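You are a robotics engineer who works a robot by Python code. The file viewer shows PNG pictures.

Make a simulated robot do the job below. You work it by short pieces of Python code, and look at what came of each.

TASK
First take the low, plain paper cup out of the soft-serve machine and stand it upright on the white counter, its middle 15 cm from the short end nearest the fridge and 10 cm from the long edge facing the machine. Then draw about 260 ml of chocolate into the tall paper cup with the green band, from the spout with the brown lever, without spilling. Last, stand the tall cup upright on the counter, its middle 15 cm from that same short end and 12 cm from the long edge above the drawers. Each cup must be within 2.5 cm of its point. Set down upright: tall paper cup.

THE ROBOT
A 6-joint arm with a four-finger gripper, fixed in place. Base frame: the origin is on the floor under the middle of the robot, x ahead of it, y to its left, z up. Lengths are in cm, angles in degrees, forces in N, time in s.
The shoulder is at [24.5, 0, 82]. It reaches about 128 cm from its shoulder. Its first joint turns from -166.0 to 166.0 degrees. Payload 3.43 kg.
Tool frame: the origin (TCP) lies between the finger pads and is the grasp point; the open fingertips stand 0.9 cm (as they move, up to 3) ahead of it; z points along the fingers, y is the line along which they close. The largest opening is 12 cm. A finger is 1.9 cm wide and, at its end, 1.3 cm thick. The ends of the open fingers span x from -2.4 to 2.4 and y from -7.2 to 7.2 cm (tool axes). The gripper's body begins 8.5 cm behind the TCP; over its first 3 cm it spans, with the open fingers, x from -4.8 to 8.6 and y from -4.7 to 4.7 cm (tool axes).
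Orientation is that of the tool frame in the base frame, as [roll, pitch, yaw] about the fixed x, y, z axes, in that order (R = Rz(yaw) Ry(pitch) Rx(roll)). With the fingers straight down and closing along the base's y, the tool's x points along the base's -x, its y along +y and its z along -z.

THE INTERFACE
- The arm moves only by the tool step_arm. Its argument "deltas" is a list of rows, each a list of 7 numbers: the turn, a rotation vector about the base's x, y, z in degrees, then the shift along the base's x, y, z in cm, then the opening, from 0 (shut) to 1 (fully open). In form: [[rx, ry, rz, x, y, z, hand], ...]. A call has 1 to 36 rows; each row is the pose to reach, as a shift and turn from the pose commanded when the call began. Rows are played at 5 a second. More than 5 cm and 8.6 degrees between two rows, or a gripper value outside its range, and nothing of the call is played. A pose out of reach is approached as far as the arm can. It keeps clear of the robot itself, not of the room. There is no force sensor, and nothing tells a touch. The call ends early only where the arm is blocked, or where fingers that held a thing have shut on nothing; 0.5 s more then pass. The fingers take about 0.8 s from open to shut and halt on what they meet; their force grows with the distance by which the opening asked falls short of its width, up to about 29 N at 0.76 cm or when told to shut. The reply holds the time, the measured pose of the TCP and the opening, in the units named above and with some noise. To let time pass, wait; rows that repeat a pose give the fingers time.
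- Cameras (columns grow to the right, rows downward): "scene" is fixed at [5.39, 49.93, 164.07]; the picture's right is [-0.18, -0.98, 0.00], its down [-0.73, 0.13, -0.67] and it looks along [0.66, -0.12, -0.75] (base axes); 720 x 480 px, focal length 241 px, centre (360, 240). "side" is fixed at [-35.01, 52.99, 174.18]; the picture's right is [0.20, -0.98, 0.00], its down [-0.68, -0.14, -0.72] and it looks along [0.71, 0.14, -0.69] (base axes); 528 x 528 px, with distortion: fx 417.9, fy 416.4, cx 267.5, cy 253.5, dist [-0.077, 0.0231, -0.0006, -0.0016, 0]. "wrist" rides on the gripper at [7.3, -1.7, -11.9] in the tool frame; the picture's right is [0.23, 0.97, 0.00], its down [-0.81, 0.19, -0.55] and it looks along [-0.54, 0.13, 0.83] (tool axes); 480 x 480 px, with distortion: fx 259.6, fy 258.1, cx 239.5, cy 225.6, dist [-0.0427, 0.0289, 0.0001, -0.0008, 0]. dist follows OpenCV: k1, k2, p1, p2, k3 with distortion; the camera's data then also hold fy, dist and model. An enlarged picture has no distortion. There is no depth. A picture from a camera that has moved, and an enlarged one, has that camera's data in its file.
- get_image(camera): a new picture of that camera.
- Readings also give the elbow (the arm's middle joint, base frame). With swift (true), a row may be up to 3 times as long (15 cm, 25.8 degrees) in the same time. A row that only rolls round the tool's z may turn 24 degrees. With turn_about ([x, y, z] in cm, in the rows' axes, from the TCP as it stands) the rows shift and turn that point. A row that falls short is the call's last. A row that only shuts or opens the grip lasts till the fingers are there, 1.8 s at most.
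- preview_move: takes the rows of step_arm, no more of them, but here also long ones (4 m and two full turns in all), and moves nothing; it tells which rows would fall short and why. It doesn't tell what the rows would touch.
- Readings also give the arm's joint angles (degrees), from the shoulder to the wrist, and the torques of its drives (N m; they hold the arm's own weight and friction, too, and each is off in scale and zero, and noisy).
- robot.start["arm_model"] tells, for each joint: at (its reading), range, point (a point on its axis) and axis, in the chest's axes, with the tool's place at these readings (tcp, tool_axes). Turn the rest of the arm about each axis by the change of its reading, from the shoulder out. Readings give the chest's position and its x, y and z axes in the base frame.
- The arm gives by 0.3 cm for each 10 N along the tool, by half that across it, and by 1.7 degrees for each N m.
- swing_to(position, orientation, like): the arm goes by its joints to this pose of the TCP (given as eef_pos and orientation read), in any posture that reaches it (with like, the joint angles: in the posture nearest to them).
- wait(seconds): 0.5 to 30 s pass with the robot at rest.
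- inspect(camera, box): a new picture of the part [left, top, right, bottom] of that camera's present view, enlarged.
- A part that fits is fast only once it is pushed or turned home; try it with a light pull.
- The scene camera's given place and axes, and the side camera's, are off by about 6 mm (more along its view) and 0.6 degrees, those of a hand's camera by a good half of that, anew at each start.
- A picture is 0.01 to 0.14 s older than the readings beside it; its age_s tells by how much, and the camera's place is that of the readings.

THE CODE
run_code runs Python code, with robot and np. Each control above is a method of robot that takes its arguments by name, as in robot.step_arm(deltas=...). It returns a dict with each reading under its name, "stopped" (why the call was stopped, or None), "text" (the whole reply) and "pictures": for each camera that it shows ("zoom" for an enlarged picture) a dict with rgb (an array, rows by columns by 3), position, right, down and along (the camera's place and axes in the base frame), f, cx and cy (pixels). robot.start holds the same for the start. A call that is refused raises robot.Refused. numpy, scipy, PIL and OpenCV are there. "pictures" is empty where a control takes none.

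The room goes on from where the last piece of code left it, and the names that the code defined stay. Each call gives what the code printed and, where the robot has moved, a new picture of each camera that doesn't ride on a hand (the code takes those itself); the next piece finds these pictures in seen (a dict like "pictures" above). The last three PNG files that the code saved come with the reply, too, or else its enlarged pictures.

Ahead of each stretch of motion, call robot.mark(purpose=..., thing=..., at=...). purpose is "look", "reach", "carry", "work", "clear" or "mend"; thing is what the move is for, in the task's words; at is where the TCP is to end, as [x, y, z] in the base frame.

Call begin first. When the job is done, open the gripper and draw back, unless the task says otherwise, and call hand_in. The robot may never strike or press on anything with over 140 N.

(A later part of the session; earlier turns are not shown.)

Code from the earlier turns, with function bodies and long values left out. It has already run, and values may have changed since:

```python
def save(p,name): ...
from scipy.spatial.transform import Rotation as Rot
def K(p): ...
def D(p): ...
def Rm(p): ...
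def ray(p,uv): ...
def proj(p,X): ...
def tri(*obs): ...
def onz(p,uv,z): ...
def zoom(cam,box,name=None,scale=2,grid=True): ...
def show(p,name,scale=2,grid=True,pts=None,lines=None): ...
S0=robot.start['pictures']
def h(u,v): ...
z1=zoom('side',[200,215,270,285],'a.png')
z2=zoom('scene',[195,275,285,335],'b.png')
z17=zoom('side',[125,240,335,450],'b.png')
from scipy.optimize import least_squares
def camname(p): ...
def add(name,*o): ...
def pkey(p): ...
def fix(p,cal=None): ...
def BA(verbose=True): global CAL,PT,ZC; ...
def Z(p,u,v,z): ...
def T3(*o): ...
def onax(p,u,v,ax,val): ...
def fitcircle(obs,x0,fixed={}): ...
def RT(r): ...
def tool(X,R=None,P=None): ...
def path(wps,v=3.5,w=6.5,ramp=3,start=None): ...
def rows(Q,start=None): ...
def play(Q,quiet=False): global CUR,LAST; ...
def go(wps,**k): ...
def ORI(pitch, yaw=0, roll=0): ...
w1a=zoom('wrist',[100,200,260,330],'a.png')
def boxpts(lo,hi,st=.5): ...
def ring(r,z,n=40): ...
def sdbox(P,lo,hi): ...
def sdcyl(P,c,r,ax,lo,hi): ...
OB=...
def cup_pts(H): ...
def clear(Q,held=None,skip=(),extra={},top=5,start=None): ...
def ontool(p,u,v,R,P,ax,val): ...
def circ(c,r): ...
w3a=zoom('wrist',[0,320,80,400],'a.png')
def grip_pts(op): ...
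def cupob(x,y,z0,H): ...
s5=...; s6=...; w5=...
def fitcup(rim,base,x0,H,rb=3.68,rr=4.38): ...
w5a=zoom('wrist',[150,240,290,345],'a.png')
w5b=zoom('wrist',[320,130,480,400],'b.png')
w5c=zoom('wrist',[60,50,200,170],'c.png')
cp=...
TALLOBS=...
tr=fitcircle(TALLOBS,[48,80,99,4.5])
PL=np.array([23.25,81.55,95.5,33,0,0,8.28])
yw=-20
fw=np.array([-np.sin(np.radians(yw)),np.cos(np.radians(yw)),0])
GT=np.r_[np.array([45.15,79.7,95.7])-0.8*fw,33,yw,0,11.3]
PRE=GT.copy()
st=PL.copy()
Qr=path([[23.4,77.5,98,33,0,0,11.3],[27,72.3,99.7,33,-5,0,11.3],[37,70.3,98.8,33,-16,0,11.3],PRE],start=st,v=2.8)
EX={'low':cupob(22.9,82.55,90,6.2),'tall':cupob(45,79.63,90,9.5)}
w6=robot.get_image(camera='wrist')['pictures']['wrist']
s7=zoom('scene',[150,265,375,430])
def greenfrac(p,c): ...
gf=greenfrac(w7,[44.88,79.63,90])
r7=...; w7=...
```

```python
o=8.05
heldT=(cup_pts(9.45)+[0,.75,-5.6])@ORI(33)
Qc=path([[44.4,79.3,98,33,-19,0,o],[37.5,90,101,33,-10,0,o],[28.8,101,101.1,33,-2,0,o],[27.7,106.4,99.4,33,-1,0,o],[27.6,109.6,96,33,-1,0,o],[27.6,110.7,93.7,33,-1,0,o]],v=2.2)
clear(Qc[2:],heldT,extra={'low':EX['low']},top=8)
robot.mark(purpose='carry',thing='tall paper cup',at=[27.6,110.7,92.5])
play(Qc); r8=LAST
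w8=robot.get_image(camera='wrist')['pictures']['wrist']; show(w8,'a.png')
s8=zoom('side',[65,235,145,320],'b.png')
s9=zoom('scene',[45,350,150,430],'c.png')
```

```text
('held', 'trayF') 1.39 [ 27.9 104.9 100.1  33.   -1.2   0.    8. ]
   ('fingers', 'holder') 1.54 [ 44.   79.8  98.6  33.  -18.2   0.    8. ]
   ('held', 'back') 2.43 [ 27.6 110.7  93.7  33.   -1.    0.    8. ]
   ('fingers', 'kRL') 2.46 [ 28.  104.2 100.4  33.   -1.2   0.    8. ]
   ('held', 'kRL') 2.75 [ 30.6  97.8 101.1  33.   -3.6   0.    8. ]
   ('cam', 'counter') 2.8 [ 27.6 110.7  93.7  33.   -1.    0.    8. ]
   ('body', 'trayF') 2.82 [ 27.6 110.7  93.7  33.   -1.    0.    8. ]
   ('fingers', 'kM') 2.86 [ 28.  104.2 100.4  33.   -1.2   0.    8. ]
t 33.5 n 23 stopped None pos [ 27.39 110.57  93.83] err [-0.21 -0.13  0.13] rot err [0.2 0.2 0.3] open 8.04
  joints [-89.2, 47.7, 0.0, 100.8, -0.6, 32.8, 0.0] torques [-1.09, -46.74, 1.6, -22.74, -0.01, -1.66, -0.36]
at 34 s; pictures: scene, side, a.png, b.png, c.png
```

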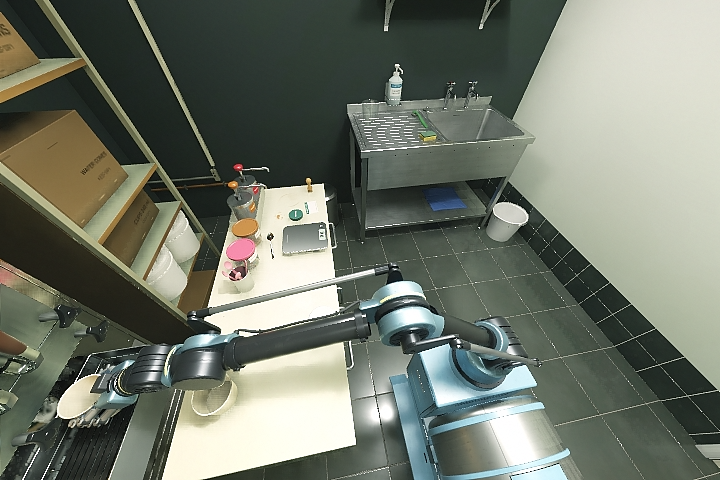

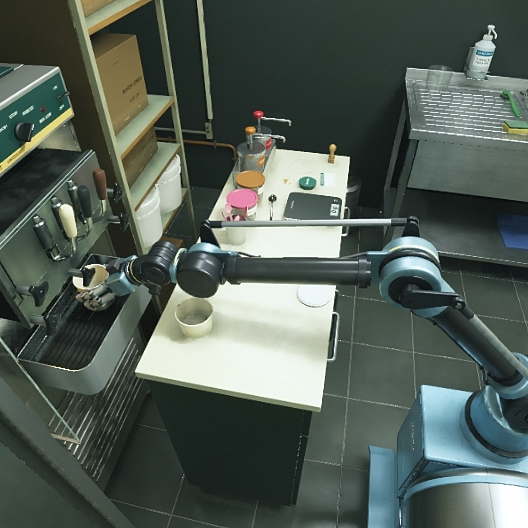

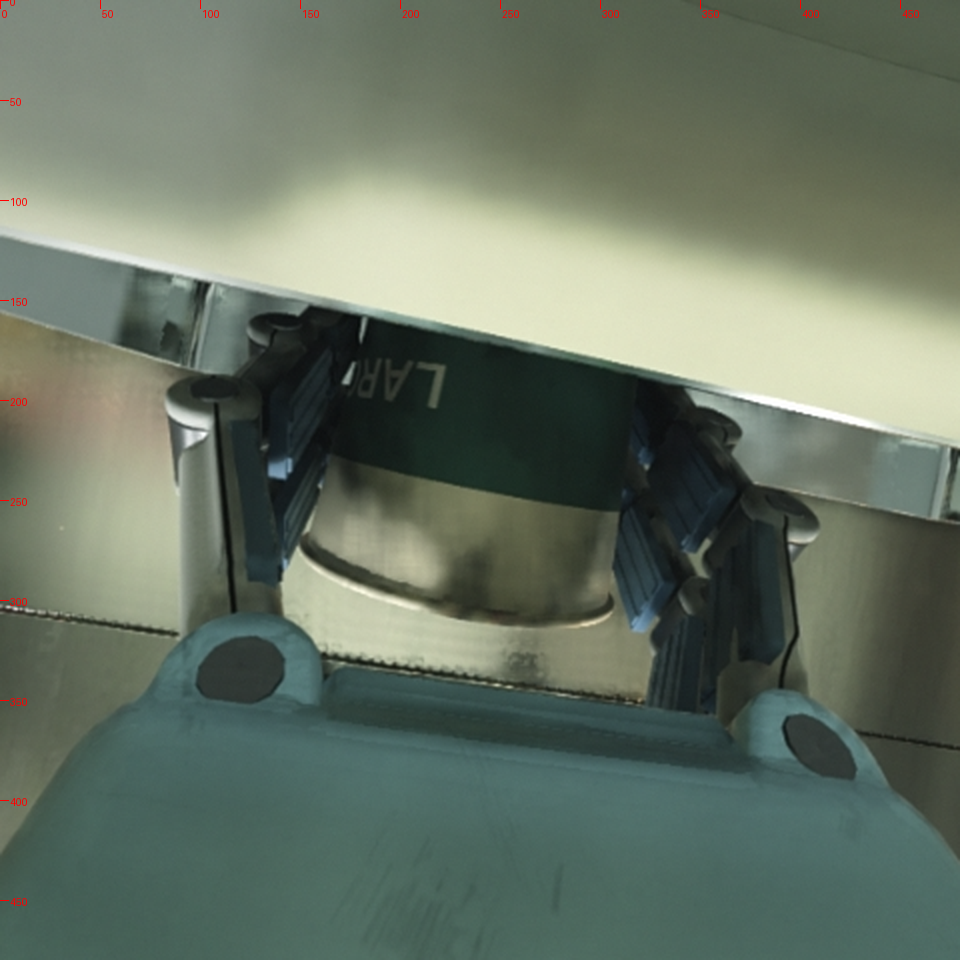

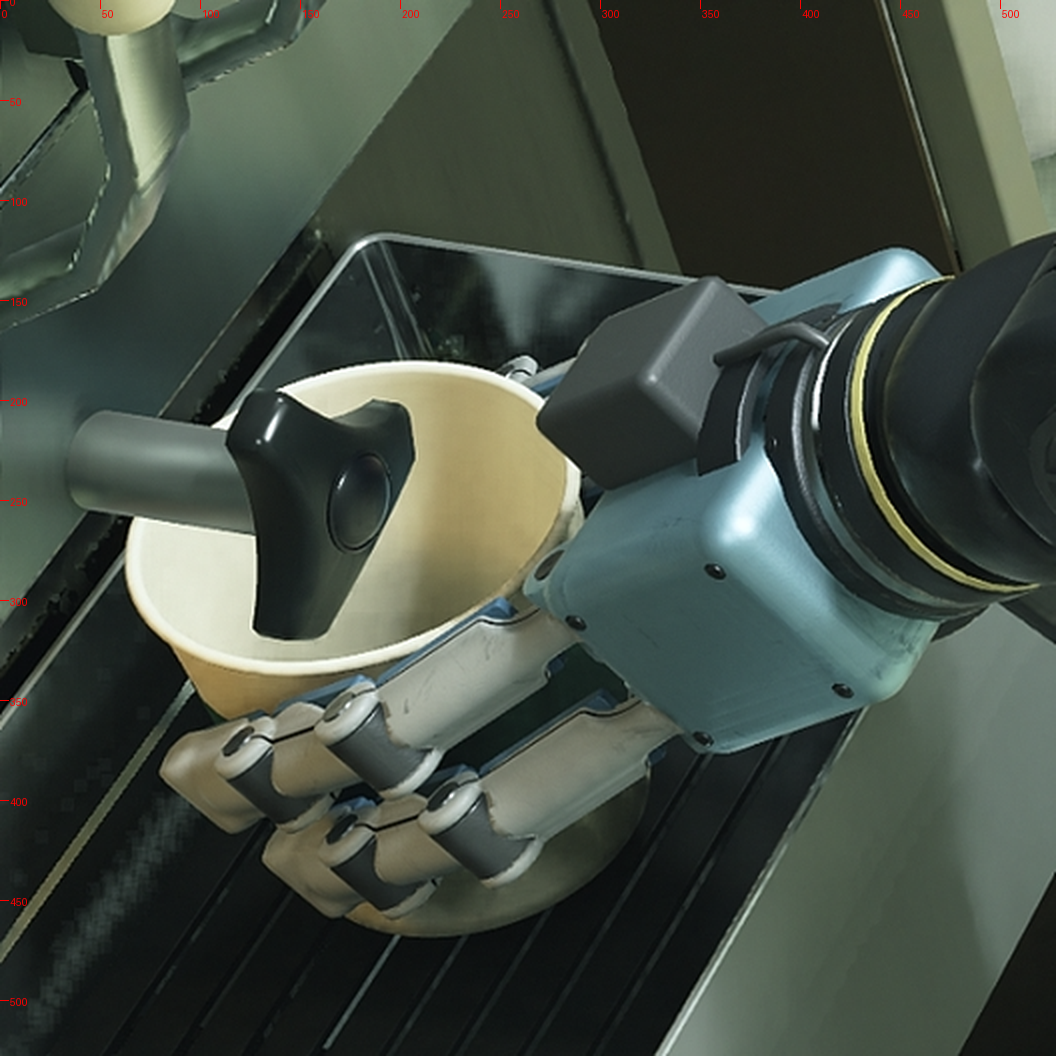

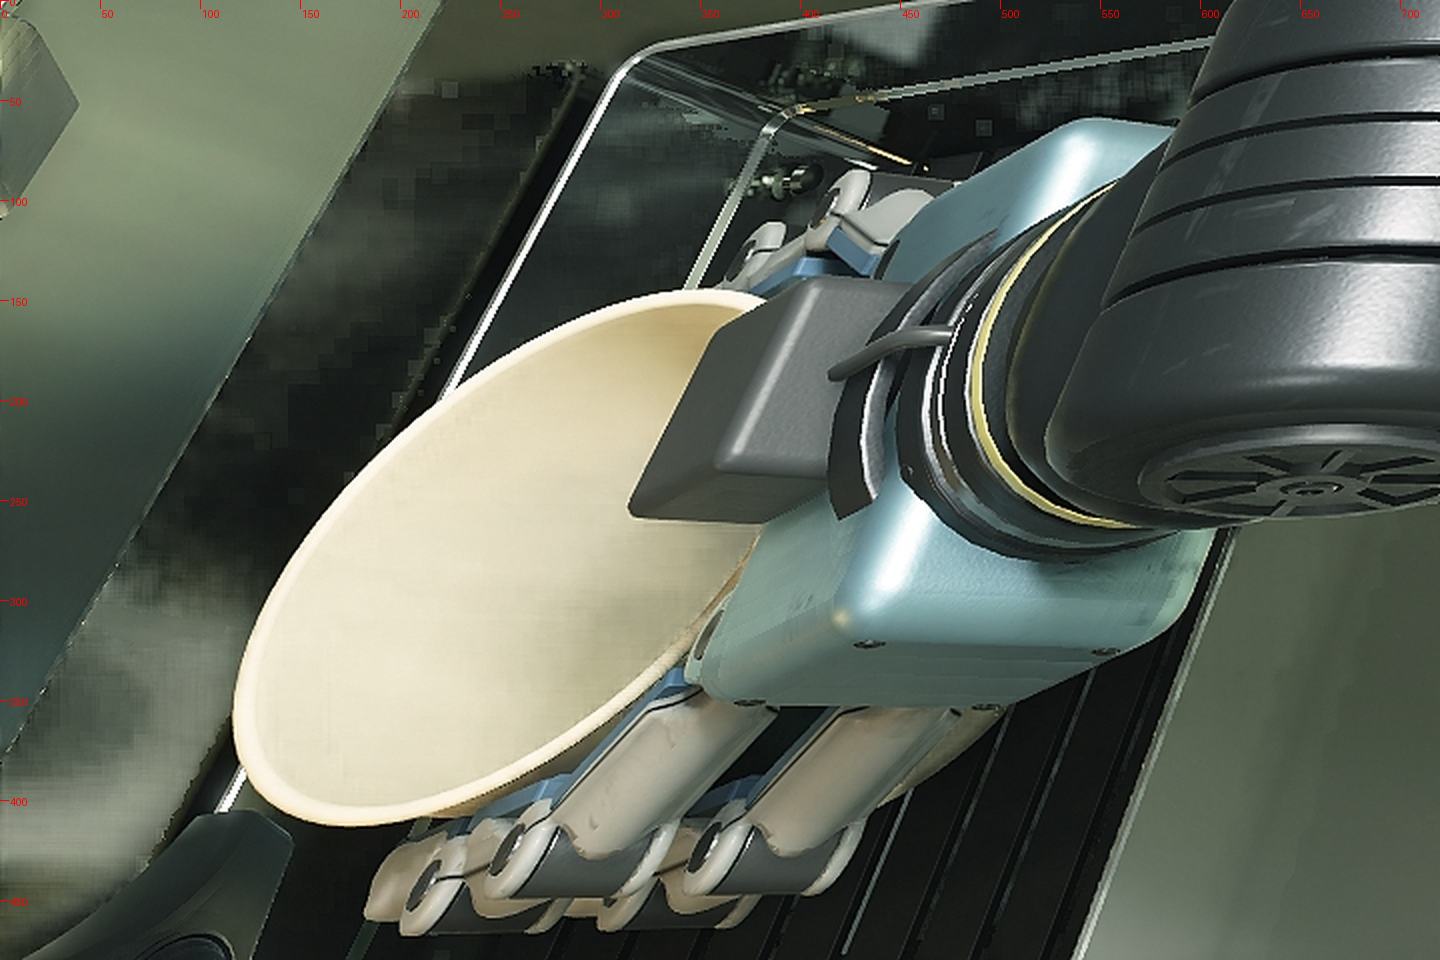

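```python
R8,P8=RT(r8)
cp=fitcup([(s8,[(131,570),(160,625),(220,658),(300,669),(380,658),(450,632),(545,550),(572,490),(500,385),(410,367),(320,380)]),
 (s9,[(241,720),(275,600),(360,480),(470,380),(580,321),(680,297),(750,301),(690,645),(590,725),(480,790),(370,817),(280,795)])],
 [(s8,[(380,930),(450,937),(530,918),(600,873),(643,805)]),(s9,[(900,795),(970,742)])],[27.2,111.5,88.2,1,1],9.29); print(cp, 'rel',cp[0][:3]-P8)
for n,a,b in [('dist up',(237,742),(422,884)),('mid up',(338,708),(509,852)),('mid low',(442,798),(706,850)),('base',(546,567),(708,640))]:
    X,e=T3((s8,*a),(s9,*b)); print(n,X,tool(X,R8,P8),e)
print('tip',ontool(s8,185,738,R8,P8,0,-2.3),ontool(s9,385,848,R8,P8,0,-2.3))
print([ontool(w7,u,v,*RT(r7),0,2.4) for u,v in [(360,297),(325,335),(322,342),(272,390),(282,320),(212,388),(645,366),(683,412),(690,420),(735,485),(712,418),(788,507)]])
a=np.linspace(0,2*np.pi,60)
```

```text
(array([ 27.1 , 111.68,  87.96,   0.49,   0.64]), np.float64(0.052)) rel [-0.29  1.11 -5.87]
dist up [ 21.89 111.65  96.08] [-2.42  5.52 -0.36] [0.04, 0.04]
mid up [ 21.69 108.69  97.98] [-2.42  5.69 -3.88] [0.01, 0.01]
mid low [ 21.67 107.17  95.64] [ 0.37  5.68 -3.89] [0.01, 0.01]
base [ 23.88 104.6  100.65] [-2.47  3.45 -8.75] [0.01, 0.01]
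tip [-2.3   4.5   2.46] [-2.3   4.29  3.32]
[array([ 2.4 , -3.95,  2.27]), array([ 2.4 , -4.16, -0.76]), array([ 2.4 , -4.12, -1.17]), array([ 2.4 , -4.39, -3.64]), array([ 2.4 , -5.22, -0.44]), array([ 2.4 , -5.3 , -3.97]), array([2.4 , 4.42, 1.99]), array([ 2.4 ,  4.68, -0.67]), array([ 2.4 ,  4.73, -1.05]), array([ 2.4 ,  4.76, -3.68]), array([ 2.4 ,  5.5 , -0.64]), array([ 2.4 ,  5.75, -4.11])]
at 34 s; pictures: none, as the robot has not moved
```

```python
l1=zoom('side',[55,160,125,240],'a.png')
l2=zoom('side',[20,195,95,270],'b.png')
l3=zoom('scene',[0,315,90,385],'c.png')
```

```text
at 34 s; pictures: a.png, b.png, c.png
```

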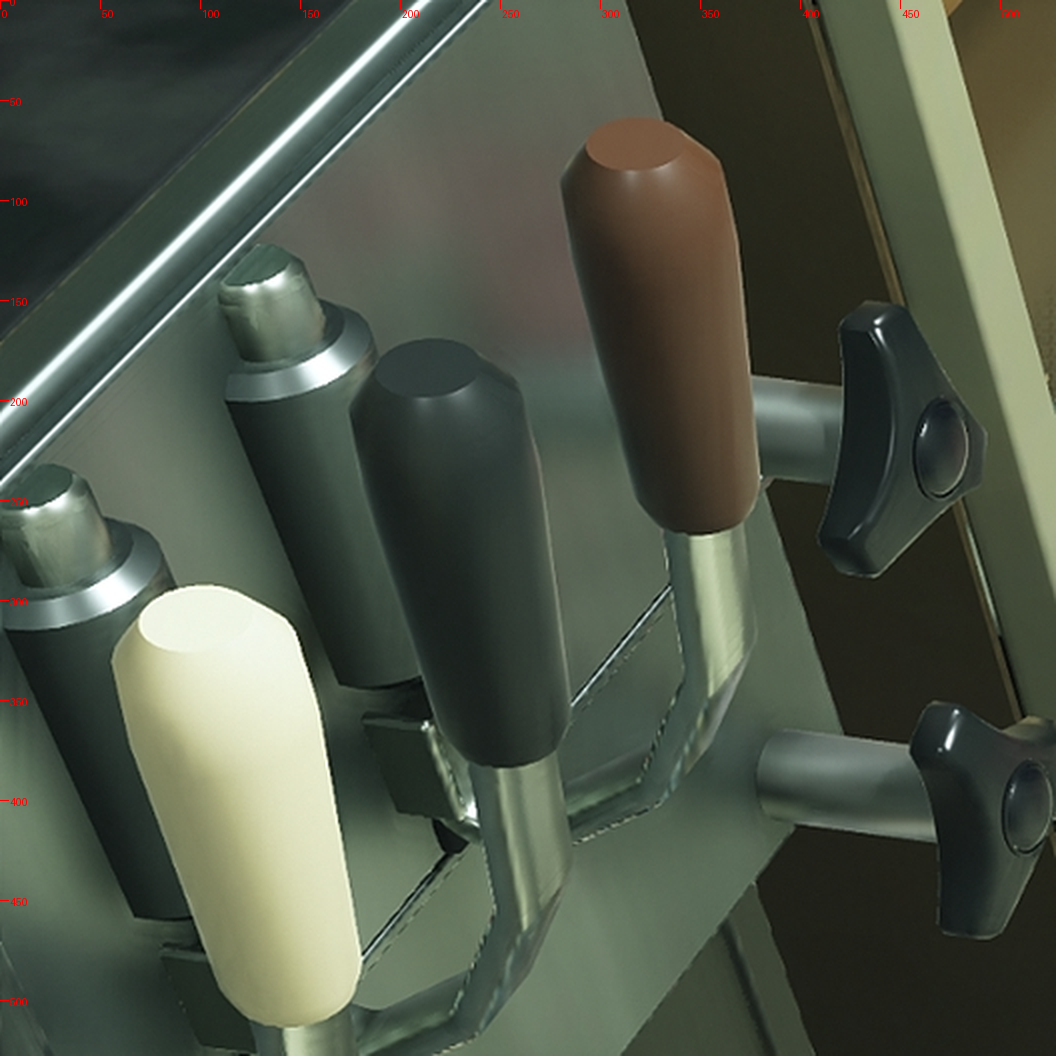

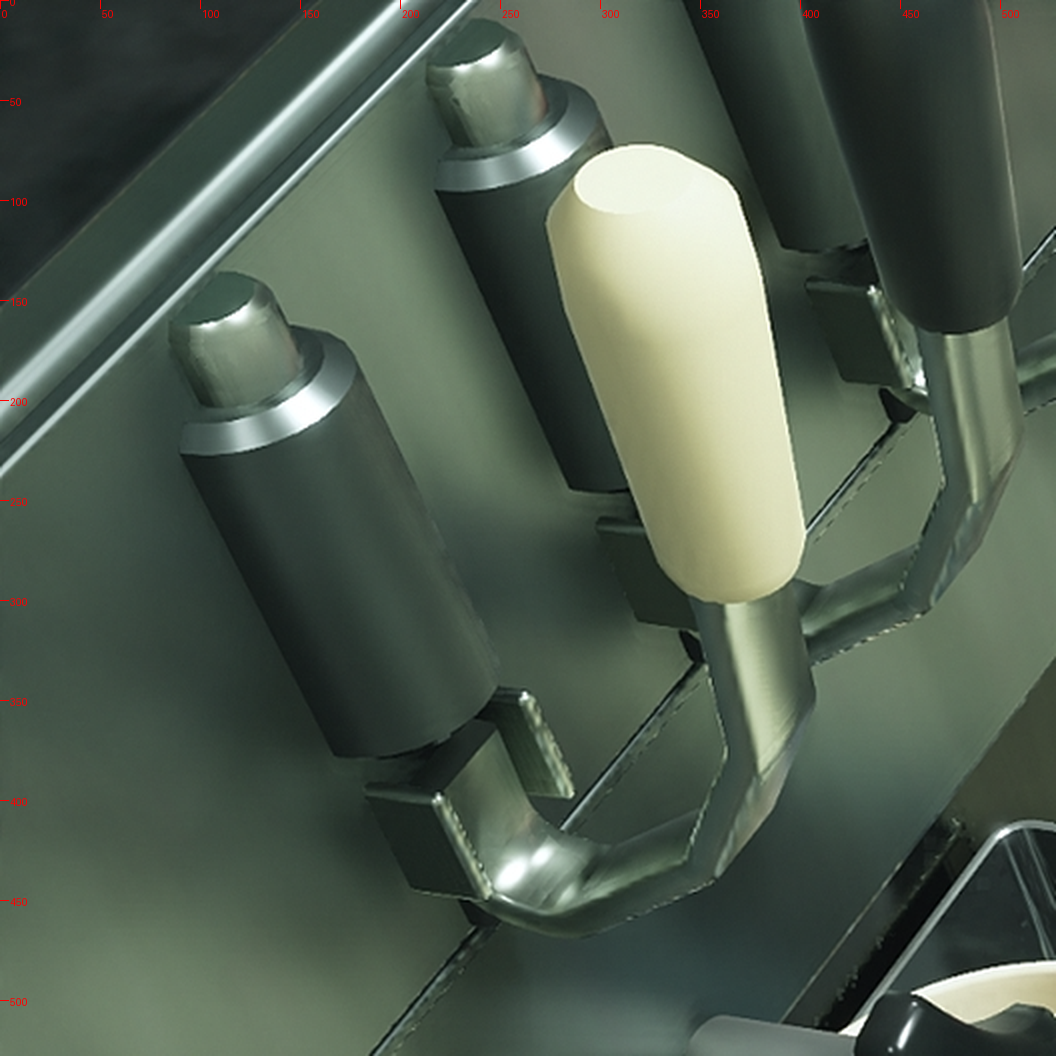

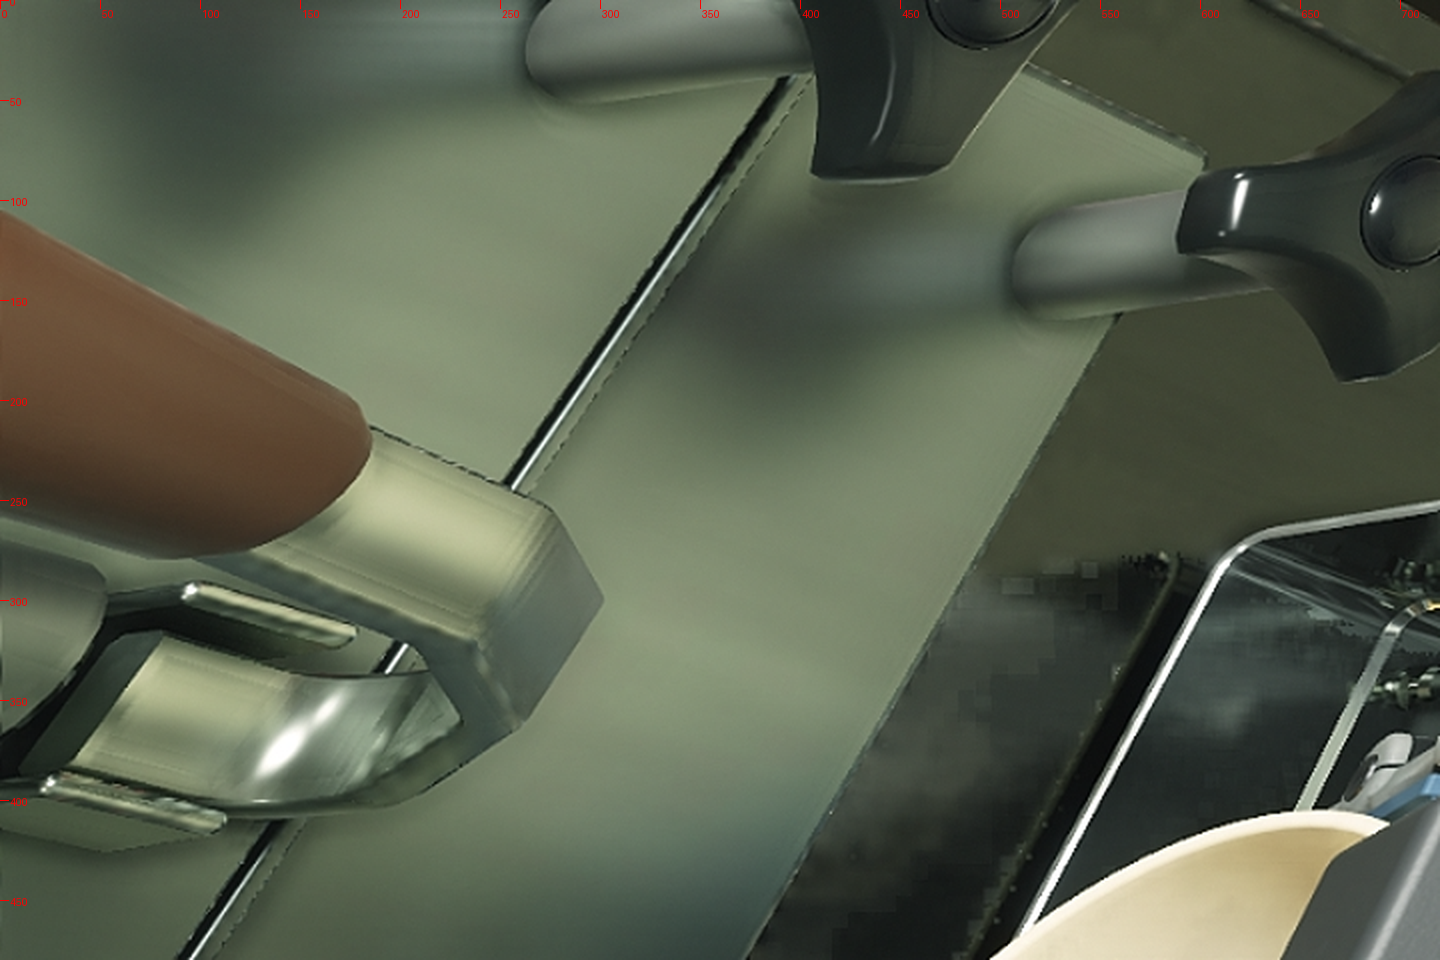

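```python
print('cheek top front',T3((l1,429,724),(l3,50,785)),'bot front',T3((l1,470,820),(l3,224,824)),'bot back',T3((l1,398,812),(l3,110,852)))
print('cheek',[onax(l1,u,v,0,25.85) for u,v in [(363,715),(398,812),(429,724)]])
print('cheek w',[onax(l2,u,v,0,13.85) for u,v in [(365,788),(412,890),(440,797),(490,898)]],[onax(l2,u,v,0,16.2) for u,v in [(526,695),(571,795)]])
print('arm',T3((l1,655,803),(l3,518,731)),T3((l1,757,640),(l3,553,508)),T3((l1,672,538),(l3,190,558)),T3((l1,745,525),(l3,371,427)))
print('arm w',[onax(l2,u,v,0,14.3) for u,v in [(545,935),(715,878),(690,862),(725,750),(757,775)]])
for x in (26.9,27.1,27.3): print(x,'top',onax(l1,635,144,0,x),onax(l1,426,368,0,x-6),onax(l1,194,619,0,x-12),'wide',onax(l1,562,185,0,x),onax(l1,738,245,0,x),'bot',onax(l1,697,490,0,x),'barrel top',onax(l1,262,265,0,x),'shoulder',onax(l1,300,360,0,x))
# silhouette rays of the brown handle: distance to a fitted axis
sil=[(l1,[(575,262),(600,360),(630,480),(742,280),(750,370),(757,470)]),(l3,[(20,222),(180,308),(330,388),(15,519),(120,550)])]
rs=[ray(fix(p),h(u,v)) for p,L in sil for u,v in L]; ot,dt=ray(fix(l1),h(635,144))
def res(x):
    c=np.array([x[0],x[1],127]); ax=np.array([0,-np.sin(x[2]),np.cos(x[2])]); out=[]
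    for o_,d in rs:
        n=np.cross(ax,d); s=np.linalg.solve(np.c_[ax,-d,n],o_-c)[0]; out.append(abs((o_-c)@n)/np.linalg.norm(n)-x[3]-x[4]*s)
    n=np.cross(ax,dt); out.append((ot-c)@n/np.linalg.norm(n)); return out
s=least_squares(res,[27,99.8,.1,1.2,.05]); print(s.x,np.degrees(s.x[2]),s.fun.round(2))
print('door top',onax(l1,300,178,1,107.6))
print('panel',[onax(S0['side'],u,v,1,y) for y in (112,115,118) for u,v in [(147,232),(120,135)]])
```

```text
cheek top front (array([ 25.87, 105.95, 119.17]), [0.01, 0.01]) bot front (array([ 25.88, 105.9 , 117.19]), [0.05, 0.05]) bot back (array([ 25.79, 107.14, 117.17]), [0.0, 0.0])
cheek [array([ 25.85, 107.12, 119.17]), array([ 25.85, 107.19, 117.11]), array([ 25.85, 105.93, 119.17])]
cheek w [array([ 13.85, 107.14, 119.12]), array([ 13.85, 107.23, 117.07]), array([ 13.85, 105.93, 119.17]), array([ 13.85, 105.93, 117.16])] [array([ 16.2 , 106.09, 119.03]), array([ 16.2 , 106.14, 117.01])]
arm (array([ 26.26, 102.54, 117.72]), [0.02, 0.02]) (array([ 27.84, 100.85, 120.27]), [0.07, 0.07]) (array([ 26.18, 100.51, 123.61]), [0.11, 0.11]) (array([ 27.84, 100.42, 122.79]), [0.2, 0.2])
arm w [array([ 14.3 , 105.78, 116.  ]), array([ 14.3 , 102.36, 117.83]), array([ 14.3 , 102.66, 118.09]), array([ 14.3 , 101.23, 120.56]), array([ 14.3 , 100.88, 120.14])]
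26.9 top [ 26.9   99.39 130.38] [ 20.9   99.4  130.38] [ 14.9   99.39 130.37] wide [ 26.9  100.86 129.48] [ 26.9   98.19 128.77] bot [ 26.9  100.29 123.94] barrel top [ 26.9  106.64 127.29] shoulder [ 26.9  106.62 125.53]
27.1 top [ 27.1   99.54 130.24] [ 21.1   99.57 130.22] [ 15.1   99.57 130.19] wide [ 27.1  101.02 129.33] [ 27.1   98.33 128.62] bot [ 27.1  100.44 123.78] barrel top [ 27.1  106.82 127.14] shoulder [ 27.1  106.79 125.37]
27.3 top [ 27.3   99.69 130.1 ] [ 21.3   99.73 130.06] [ 15.3   99.76 130.02] wide [ 27.3  101.17 129.19] [ 27.3   98.48 128.47] bot [ 27.3  100.6  123.62] barrel top [ 27.3  106.99 126.99] shoulder [ 27.3  106.97 125.21]
[27.00721448 99.91193639  0.14261633  1.09762565  0.05453273] 8.171313612717544 [-0.01 -0.01  0.01  0.02  0.02 -0.02 -0.01 -0.    0.   -0.01 -0.    0.03]
door top [ 29.52 107.6  127.12]
panel [array([ 41.05, 112.  , 134.25]), array([ 41.63, 112.  , 144.6 ]), array([ 44.91, 115.  , 132.23]), array([ 45.52, 115.  , 143.1 ]), array([ 48.77, 118.  , 130.21]), array([ 49.41, 118.  , 141.61])]
at 34 s; pictures: none, as the robot has not moved
```

```python
PT_=np.array([27.7,110.45,92.65,33,-1,0,8.05]); st=PT_.copy(); st[6]=11.3
OB['panel']=lambda P:sdbox(P,[-4,111,131],[47,150,148])
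OB['door']=lambda P:sdbox(P,[2.5,107.2,108.2],[39.5,125,128])
for i,x in enumerate((15,21,27)): OB['bar%d'%i]=lambda P,x=x:sdcyl(P,[x,106.7],1.3,2,119,127.3)
PREL=np.array([27.3,98.6,135.6,82,0,-90,5])
Ql=path([[27.6,103,97.6,33,-1,0,11.3],[27.5,95,106,42,0,-12,10],[27.4,93,121,62,0,-52,7],[27.3,95,133,78,0,-83,5],PREL],start=st,v=3.2,w=7)
clear(Ql,extra={'low':EX['low'],'tall':cupob(27.7,111.4,86.9,9.5)},top=8); print(len(Ql))
robot.mark(purpose='carry',thing='tall paper cup',at=list(PT_[:3]))
go([PT_],v=.6,ramp=1.5)
robot.mark(purpose='clear',thing='tall paper cup',at=[27.6,103,97.6])
play([st])
PIV=np.array([27.3,106.6,118.15]); GV=np.array([27.3,99.5,129.9,82,0,-90,2.0])
def lever(phi,o=2.0):
    return np.r_[PIV+Rot.from_euler('x',phi,degrees=True).apply(GV[:3]-PIV),GV[3]-phi,0,-90,o]
pv=robot.preview_move(deltas=rows(np.r_[Ql,[lever(p) for p in (0,15,30,45)]]))['text']; print(pv)
if 'short' not in pv:
    robot.mark(purpose='reach',thing='brown lever',at=list(GV[:3]))
    play(Ql); r9=LAST
    w9=robot.get_image(camera='wrist')['pictures']['wrist']; show(w9,'a.png')
    s8=zoom('side',[40,90,180,230],'b.png')
    s9=zoom('scene',[45,355,135,430],'c.png')
```

```text
('fingers', 'lv2') -1.13 [ 27.4  93.3 125.3  67.6   0.  -63.    6.1]
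   ('fingers', 'tall') 1.11 [ 27.7 109.1  93.4  33.   -1.    0.   11.3]
   ('fingers', 'trayF') 1.56 [ 27.6 106.5  95.   33.   -1.    0.   11.3]
   ('cam', 'counter') 1.75 [ 27.7 110.   92.9  33.   -1.    0.   11.3]
   ('cam', 'low') 1.78 [ 27.6 102.4  98.1  33.2  -1.   -0.3  11.3]
   ('body', 'trayF') 1.96 [ 27.7 110.   92.9  33.   -1.    0.   11.3]
   ('fingers', 'lv1') 2.47 [ 27.3  95.6 133.5  78.8   0.  -84.4   5. ]
   ('fingers', 'trayR') 3.18 [ 27.7 110.   92.9  33.   -1.    0.   11.3]
23
t 34.7 n 4 stopped None pos [ 27.61 110.29  92.59] err [-0.09 -0.16 -0.06] rot err [0.1 0.2 0.4] open 8.04
  joints [-89.1, 47.5, 0.0, 102.3, -0.4, 32.8, -0.3] torques [-0.7, -46.23, 1.7, -23.22, 0.03, -1.69, -0.33]
t 35.5 n 1 stopped None pos [ 27.53 110.41  92.63] err [-0.17 -0.04 -0.02] rot err [0.1 0.2 0.4] open 11.36
  joints [-89.1, 47.6, 0.0, 102.3, -0.3, 32.8, -0.3] torques [-1.06, -46.01, 1.75, -22.55, 0.02, -1.67, -0.33]
would fall short: row 16, 17, 18, 19, 20, 21, 22, 23, 24, 25, 26 (row 16: the arm is stretched; short by 2.6 cm and 7.0 degrees; another posture of the arm reaches the last pose)
at 36 s; pictures: scene, side
```

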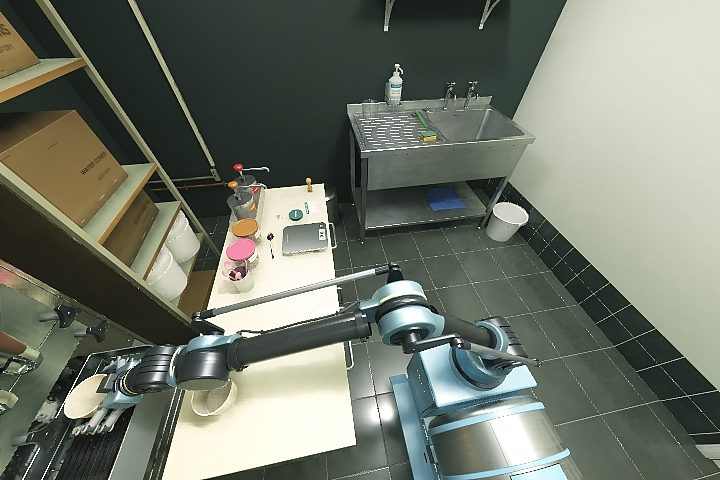

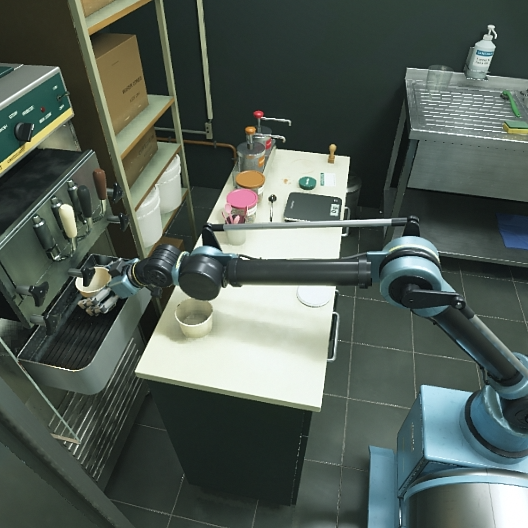

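```python
_clear=clear
def clear(Q,held=None,skip=(),extra={},top=5):
    Q=np.array(Q,float)
    if len(Q)>1: Q=np.concatenate([np.linspace(a,b,3,endpoint=False) for a,b in zip(Q,Q[1:])]+[Q[-1:]])
    best={}
    for q in Q:
        G=grip_pts(q[6]); R=ORI(*q[3:6])
        if held is not None: G['held']=held
        for g,P in G.items():
            W=P@R.T+q[:3]+[-.4,0,0]
            for n,f in {**OB,**extra}.items():
                if n in skip or (g,n) in skip: continue
                d=f(W).min()
                if d<best.get((g,n),(99,))[0]: best[g,n]=(round(d,2),q.round(1))
    L=sorted(best.items(),key=lambda kv:kv[1][0])
    for k,v in L[:top]: print('  ',k,*v)
    return L[0][1][0]
def capsule(P,a,b,r):
    a=np.array(a);d=np.array(b)-a; t=np.clip((P-a)@d/(d@d),0,1); return np.linalg.norm(P-a-t[:,None]*d,axis=1)-r
for i,x in enumerate((15,21,27)):
    OB['lv%d'%i]=lambda P,x=x:np.minimum.reduce([sdbox(P,[x-1,101.8,116],[x+1,108,119]),sdbox(P,[x-1,100.1,118],[x+1,102,124]),capsule(P,[x,100.4,123.8],[x,99.58,129.3],1.22)])
PIV=np.array([27.4,106.6,118.15]); GV=np.array([27.4,98.1,127.9,28,-2,0,3.9])
def lever(phi,o=0.0):
    return np.r_[PIV+Rot.from_euler('x',phi,degrees=True).apply(GV[:3]-PIV),GV[3]-phi,GV[4],0,o]
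PREL=np.array([27.3,93.3,128.3,28,-2,0,3.9])
Ql=path([[27.6,103,98,33,-1,0,11.3],[27.5,95,105,32,-1.5,0,9.5],[27.3,91.8,117,30,-2,0,6],[27.3,92.0,125.5,28,-2,0,3.9],PREL],v=3.2,w=7)
m=clear(np.r_[Ql,[GV]],extra={'low':EX['low'],'tall':cupob(27.2,111.4,86.9,9.5)},top=8); print(len(Ql))
pv=robot.preview_move(deltas=rows(np.r_[Ql,[lever(p) for p in range(0,50,5)]]))['text']; print(pv)
s9=zoom('scene',[45,355,135,430]); show(fix(s9),'a.png',lines=[circ([27.2,111.4,96.2],4.37)])
s10=zoom('scene',[175,365,255,425],'b.png')
s11=zoom('side',[150,275,238,363],'c.png')
```

```text
('fingers', 'lv2') 0.65 [ 27.4  96.5 128.   28.   -2.    0.    3.9]
   ('fingers', 'lv1') 0.68 [ 27.4  98.1 127.9  28.   -2.    0.    3.9]
   ('fingers', 'tall') 1.01 [ 27.7 109.1  93.5  33.   -1.    0.   11.3]
   ('cam', 'low') 1.54 [ 27.6 102.4  98.5  33.   -1.    0.   11.2]
   ('fingers', 'trayF') 1.75 [ 27.7 109.1  93.5  33.   -1.    0.   11.3]
   ('cam', 'counter') 1.79 [ 27.7 110.   92.9  33.   -1.    0.   11.3]
   ('body', 'trayF') 2.0 [ 27.7 110.   92.9  33.   -1.    0.   11.3]
   ('fingers', 'trayR') 3.58 [ 27.7 110.   92.9  33.   -1.    0.   11.3]
17
every row is in reach
at 36 s; pictures: scene, side, a.png, b.png, c.png
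```

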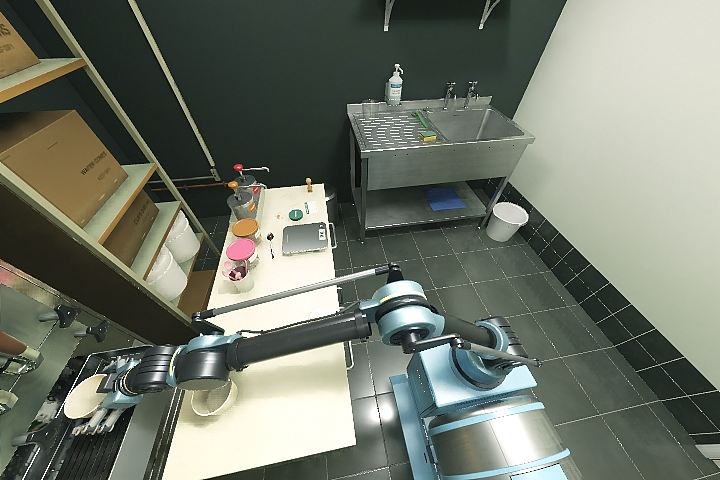

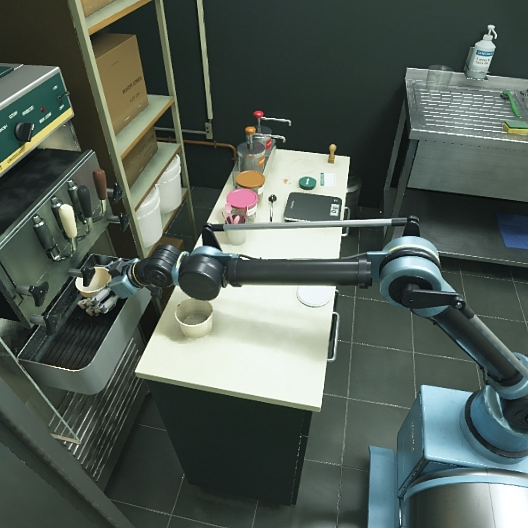

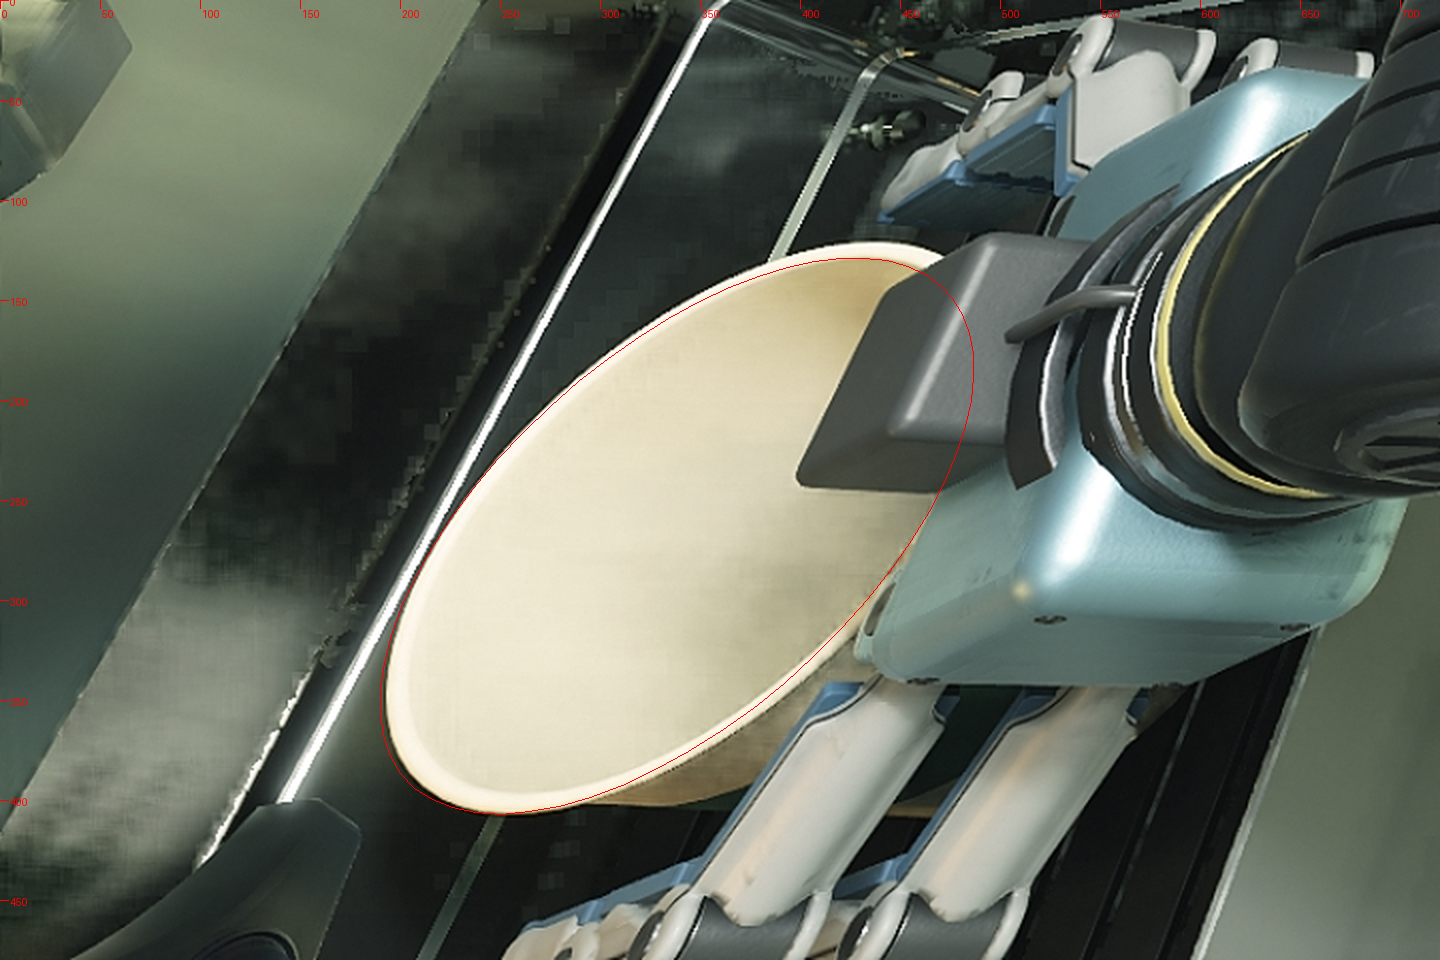

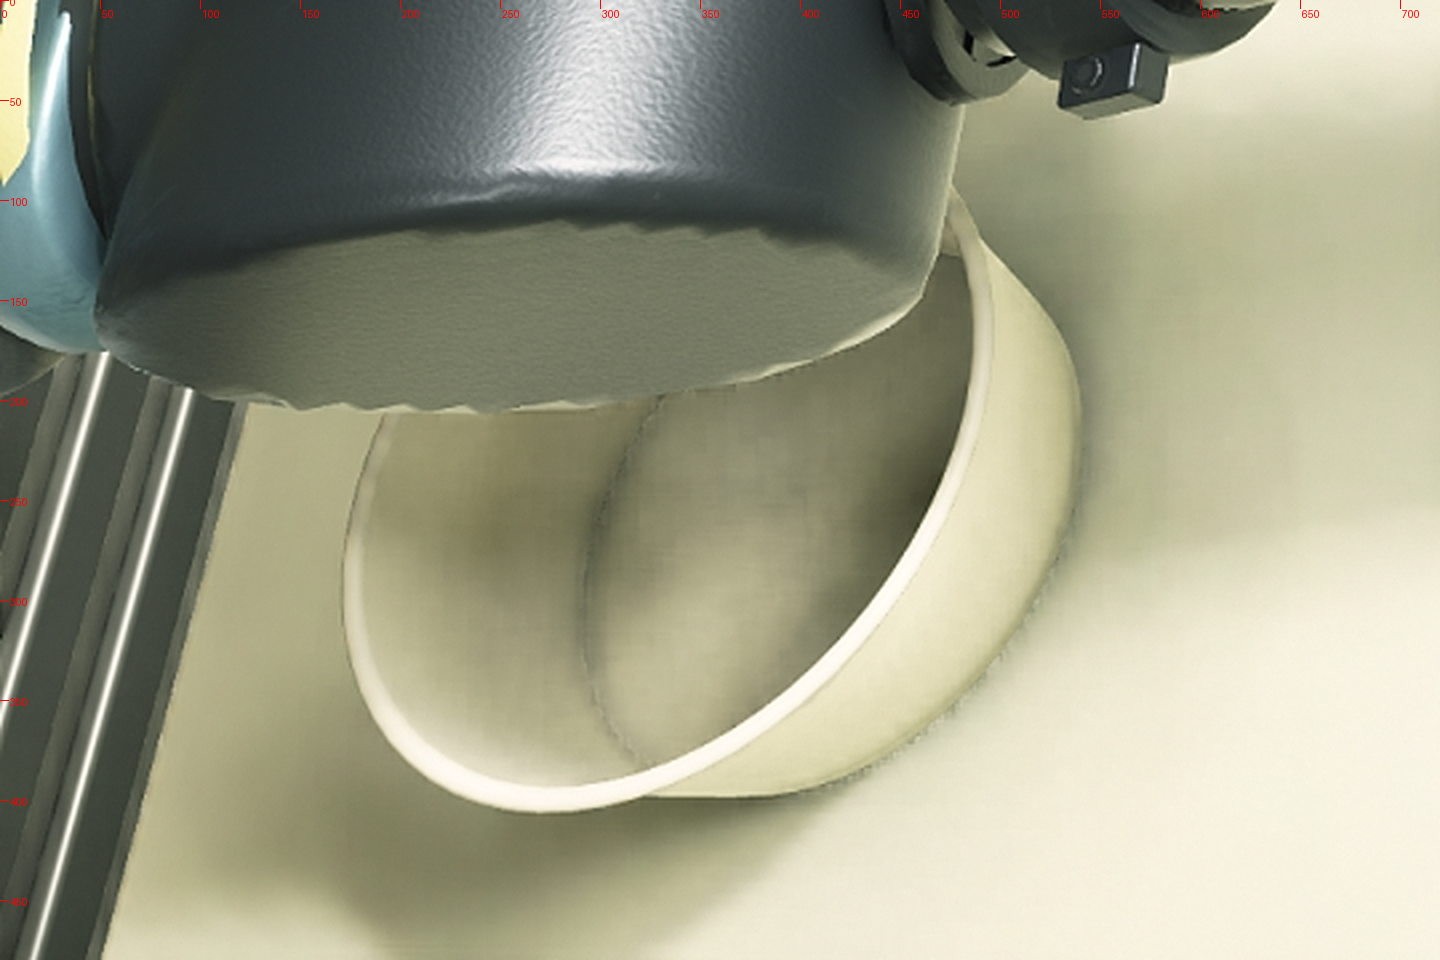

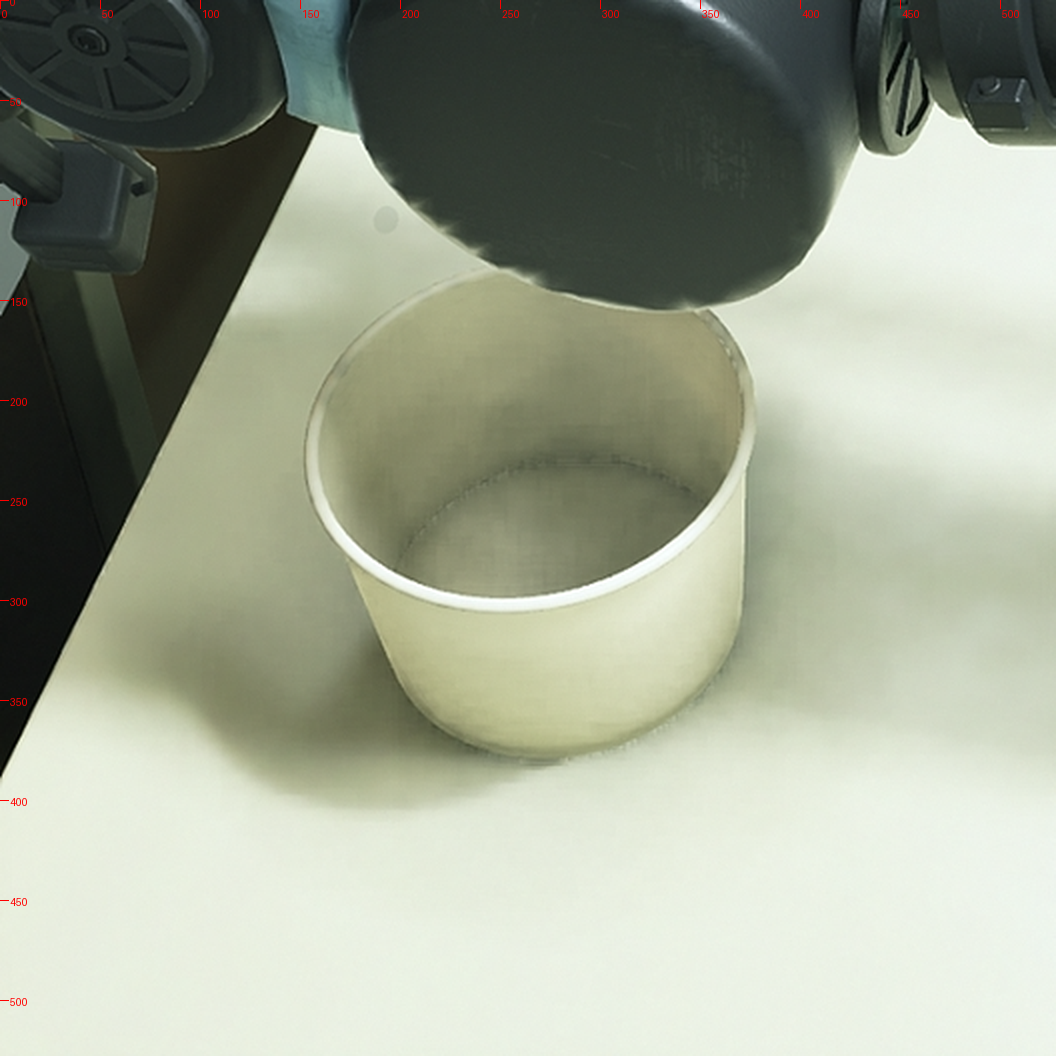

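```python
Ql=path([[27.65,103.3,98.6,33,-1,0,11.3],[27.5,95.5,106,32,-1.5,0,9.5],[27.3,92,117,30,-2,0,6],[27.3,92.1,125.5,28,-2,0,3.9],PREL],v=3.0,w=7)
m=clear(Ql,extra={'low':EX['low'],'tall':cupob(27.35,111.4,86.9,9.5)},top=4); assert m>.7
robot.mark(purpose='reach',thing='brown lever',at=list(GV[:3]))
play(Ql); r9=LAST
AX=[[27,100.4,123.6],[27,99.45,130.3]]
w9=robot.get_image(camera='wrist')['pictures']['wrist']; R9,P9=RT(r9)
show(fix(w9),'a.png',lines=[AX,np.array([[3,0,3],[-3,0,7]])@R9.T+P9])
BS=[45,355,135,430]; BD=[60,245,140,325]
e_side=zoom('side',BD,'b.png')
e_scene=zoom('scene',BS,'c.png')
```

```text
('fingers', 'tall') 1.1 [ 27.7 110.1  92.9  33.   -1.    0.   11.3]
   ('cam', 'counter') 1.83 [ 27.7 110.1  92.9  33.   -1.    0.   11.3]
   ('fingers', 'trayF') 1.86 [ 27.7 109.3  93.5  33.   -1.    0.   11.3]
   ('fingers', 'lv2') 1.87 [ 27.3  93.3 128.3  28.   -2.    0.    3.9]
t 39.5 n 18 stopped None pos [ 27.32  93.42 128.36] err [0.02 0.12 0.06] rot err [-0.3  0.   0.2] open 4.01
  joints [-89.8, 23.1, 0.0, 73.6, -3.6, 28.3, 3.2] torques [-1.11, -33.87, 1.75, -22.37, -0.14, -1.92, -0.26]
at 40 s; pictures: scene, side, a.png, b.png, c.png
```

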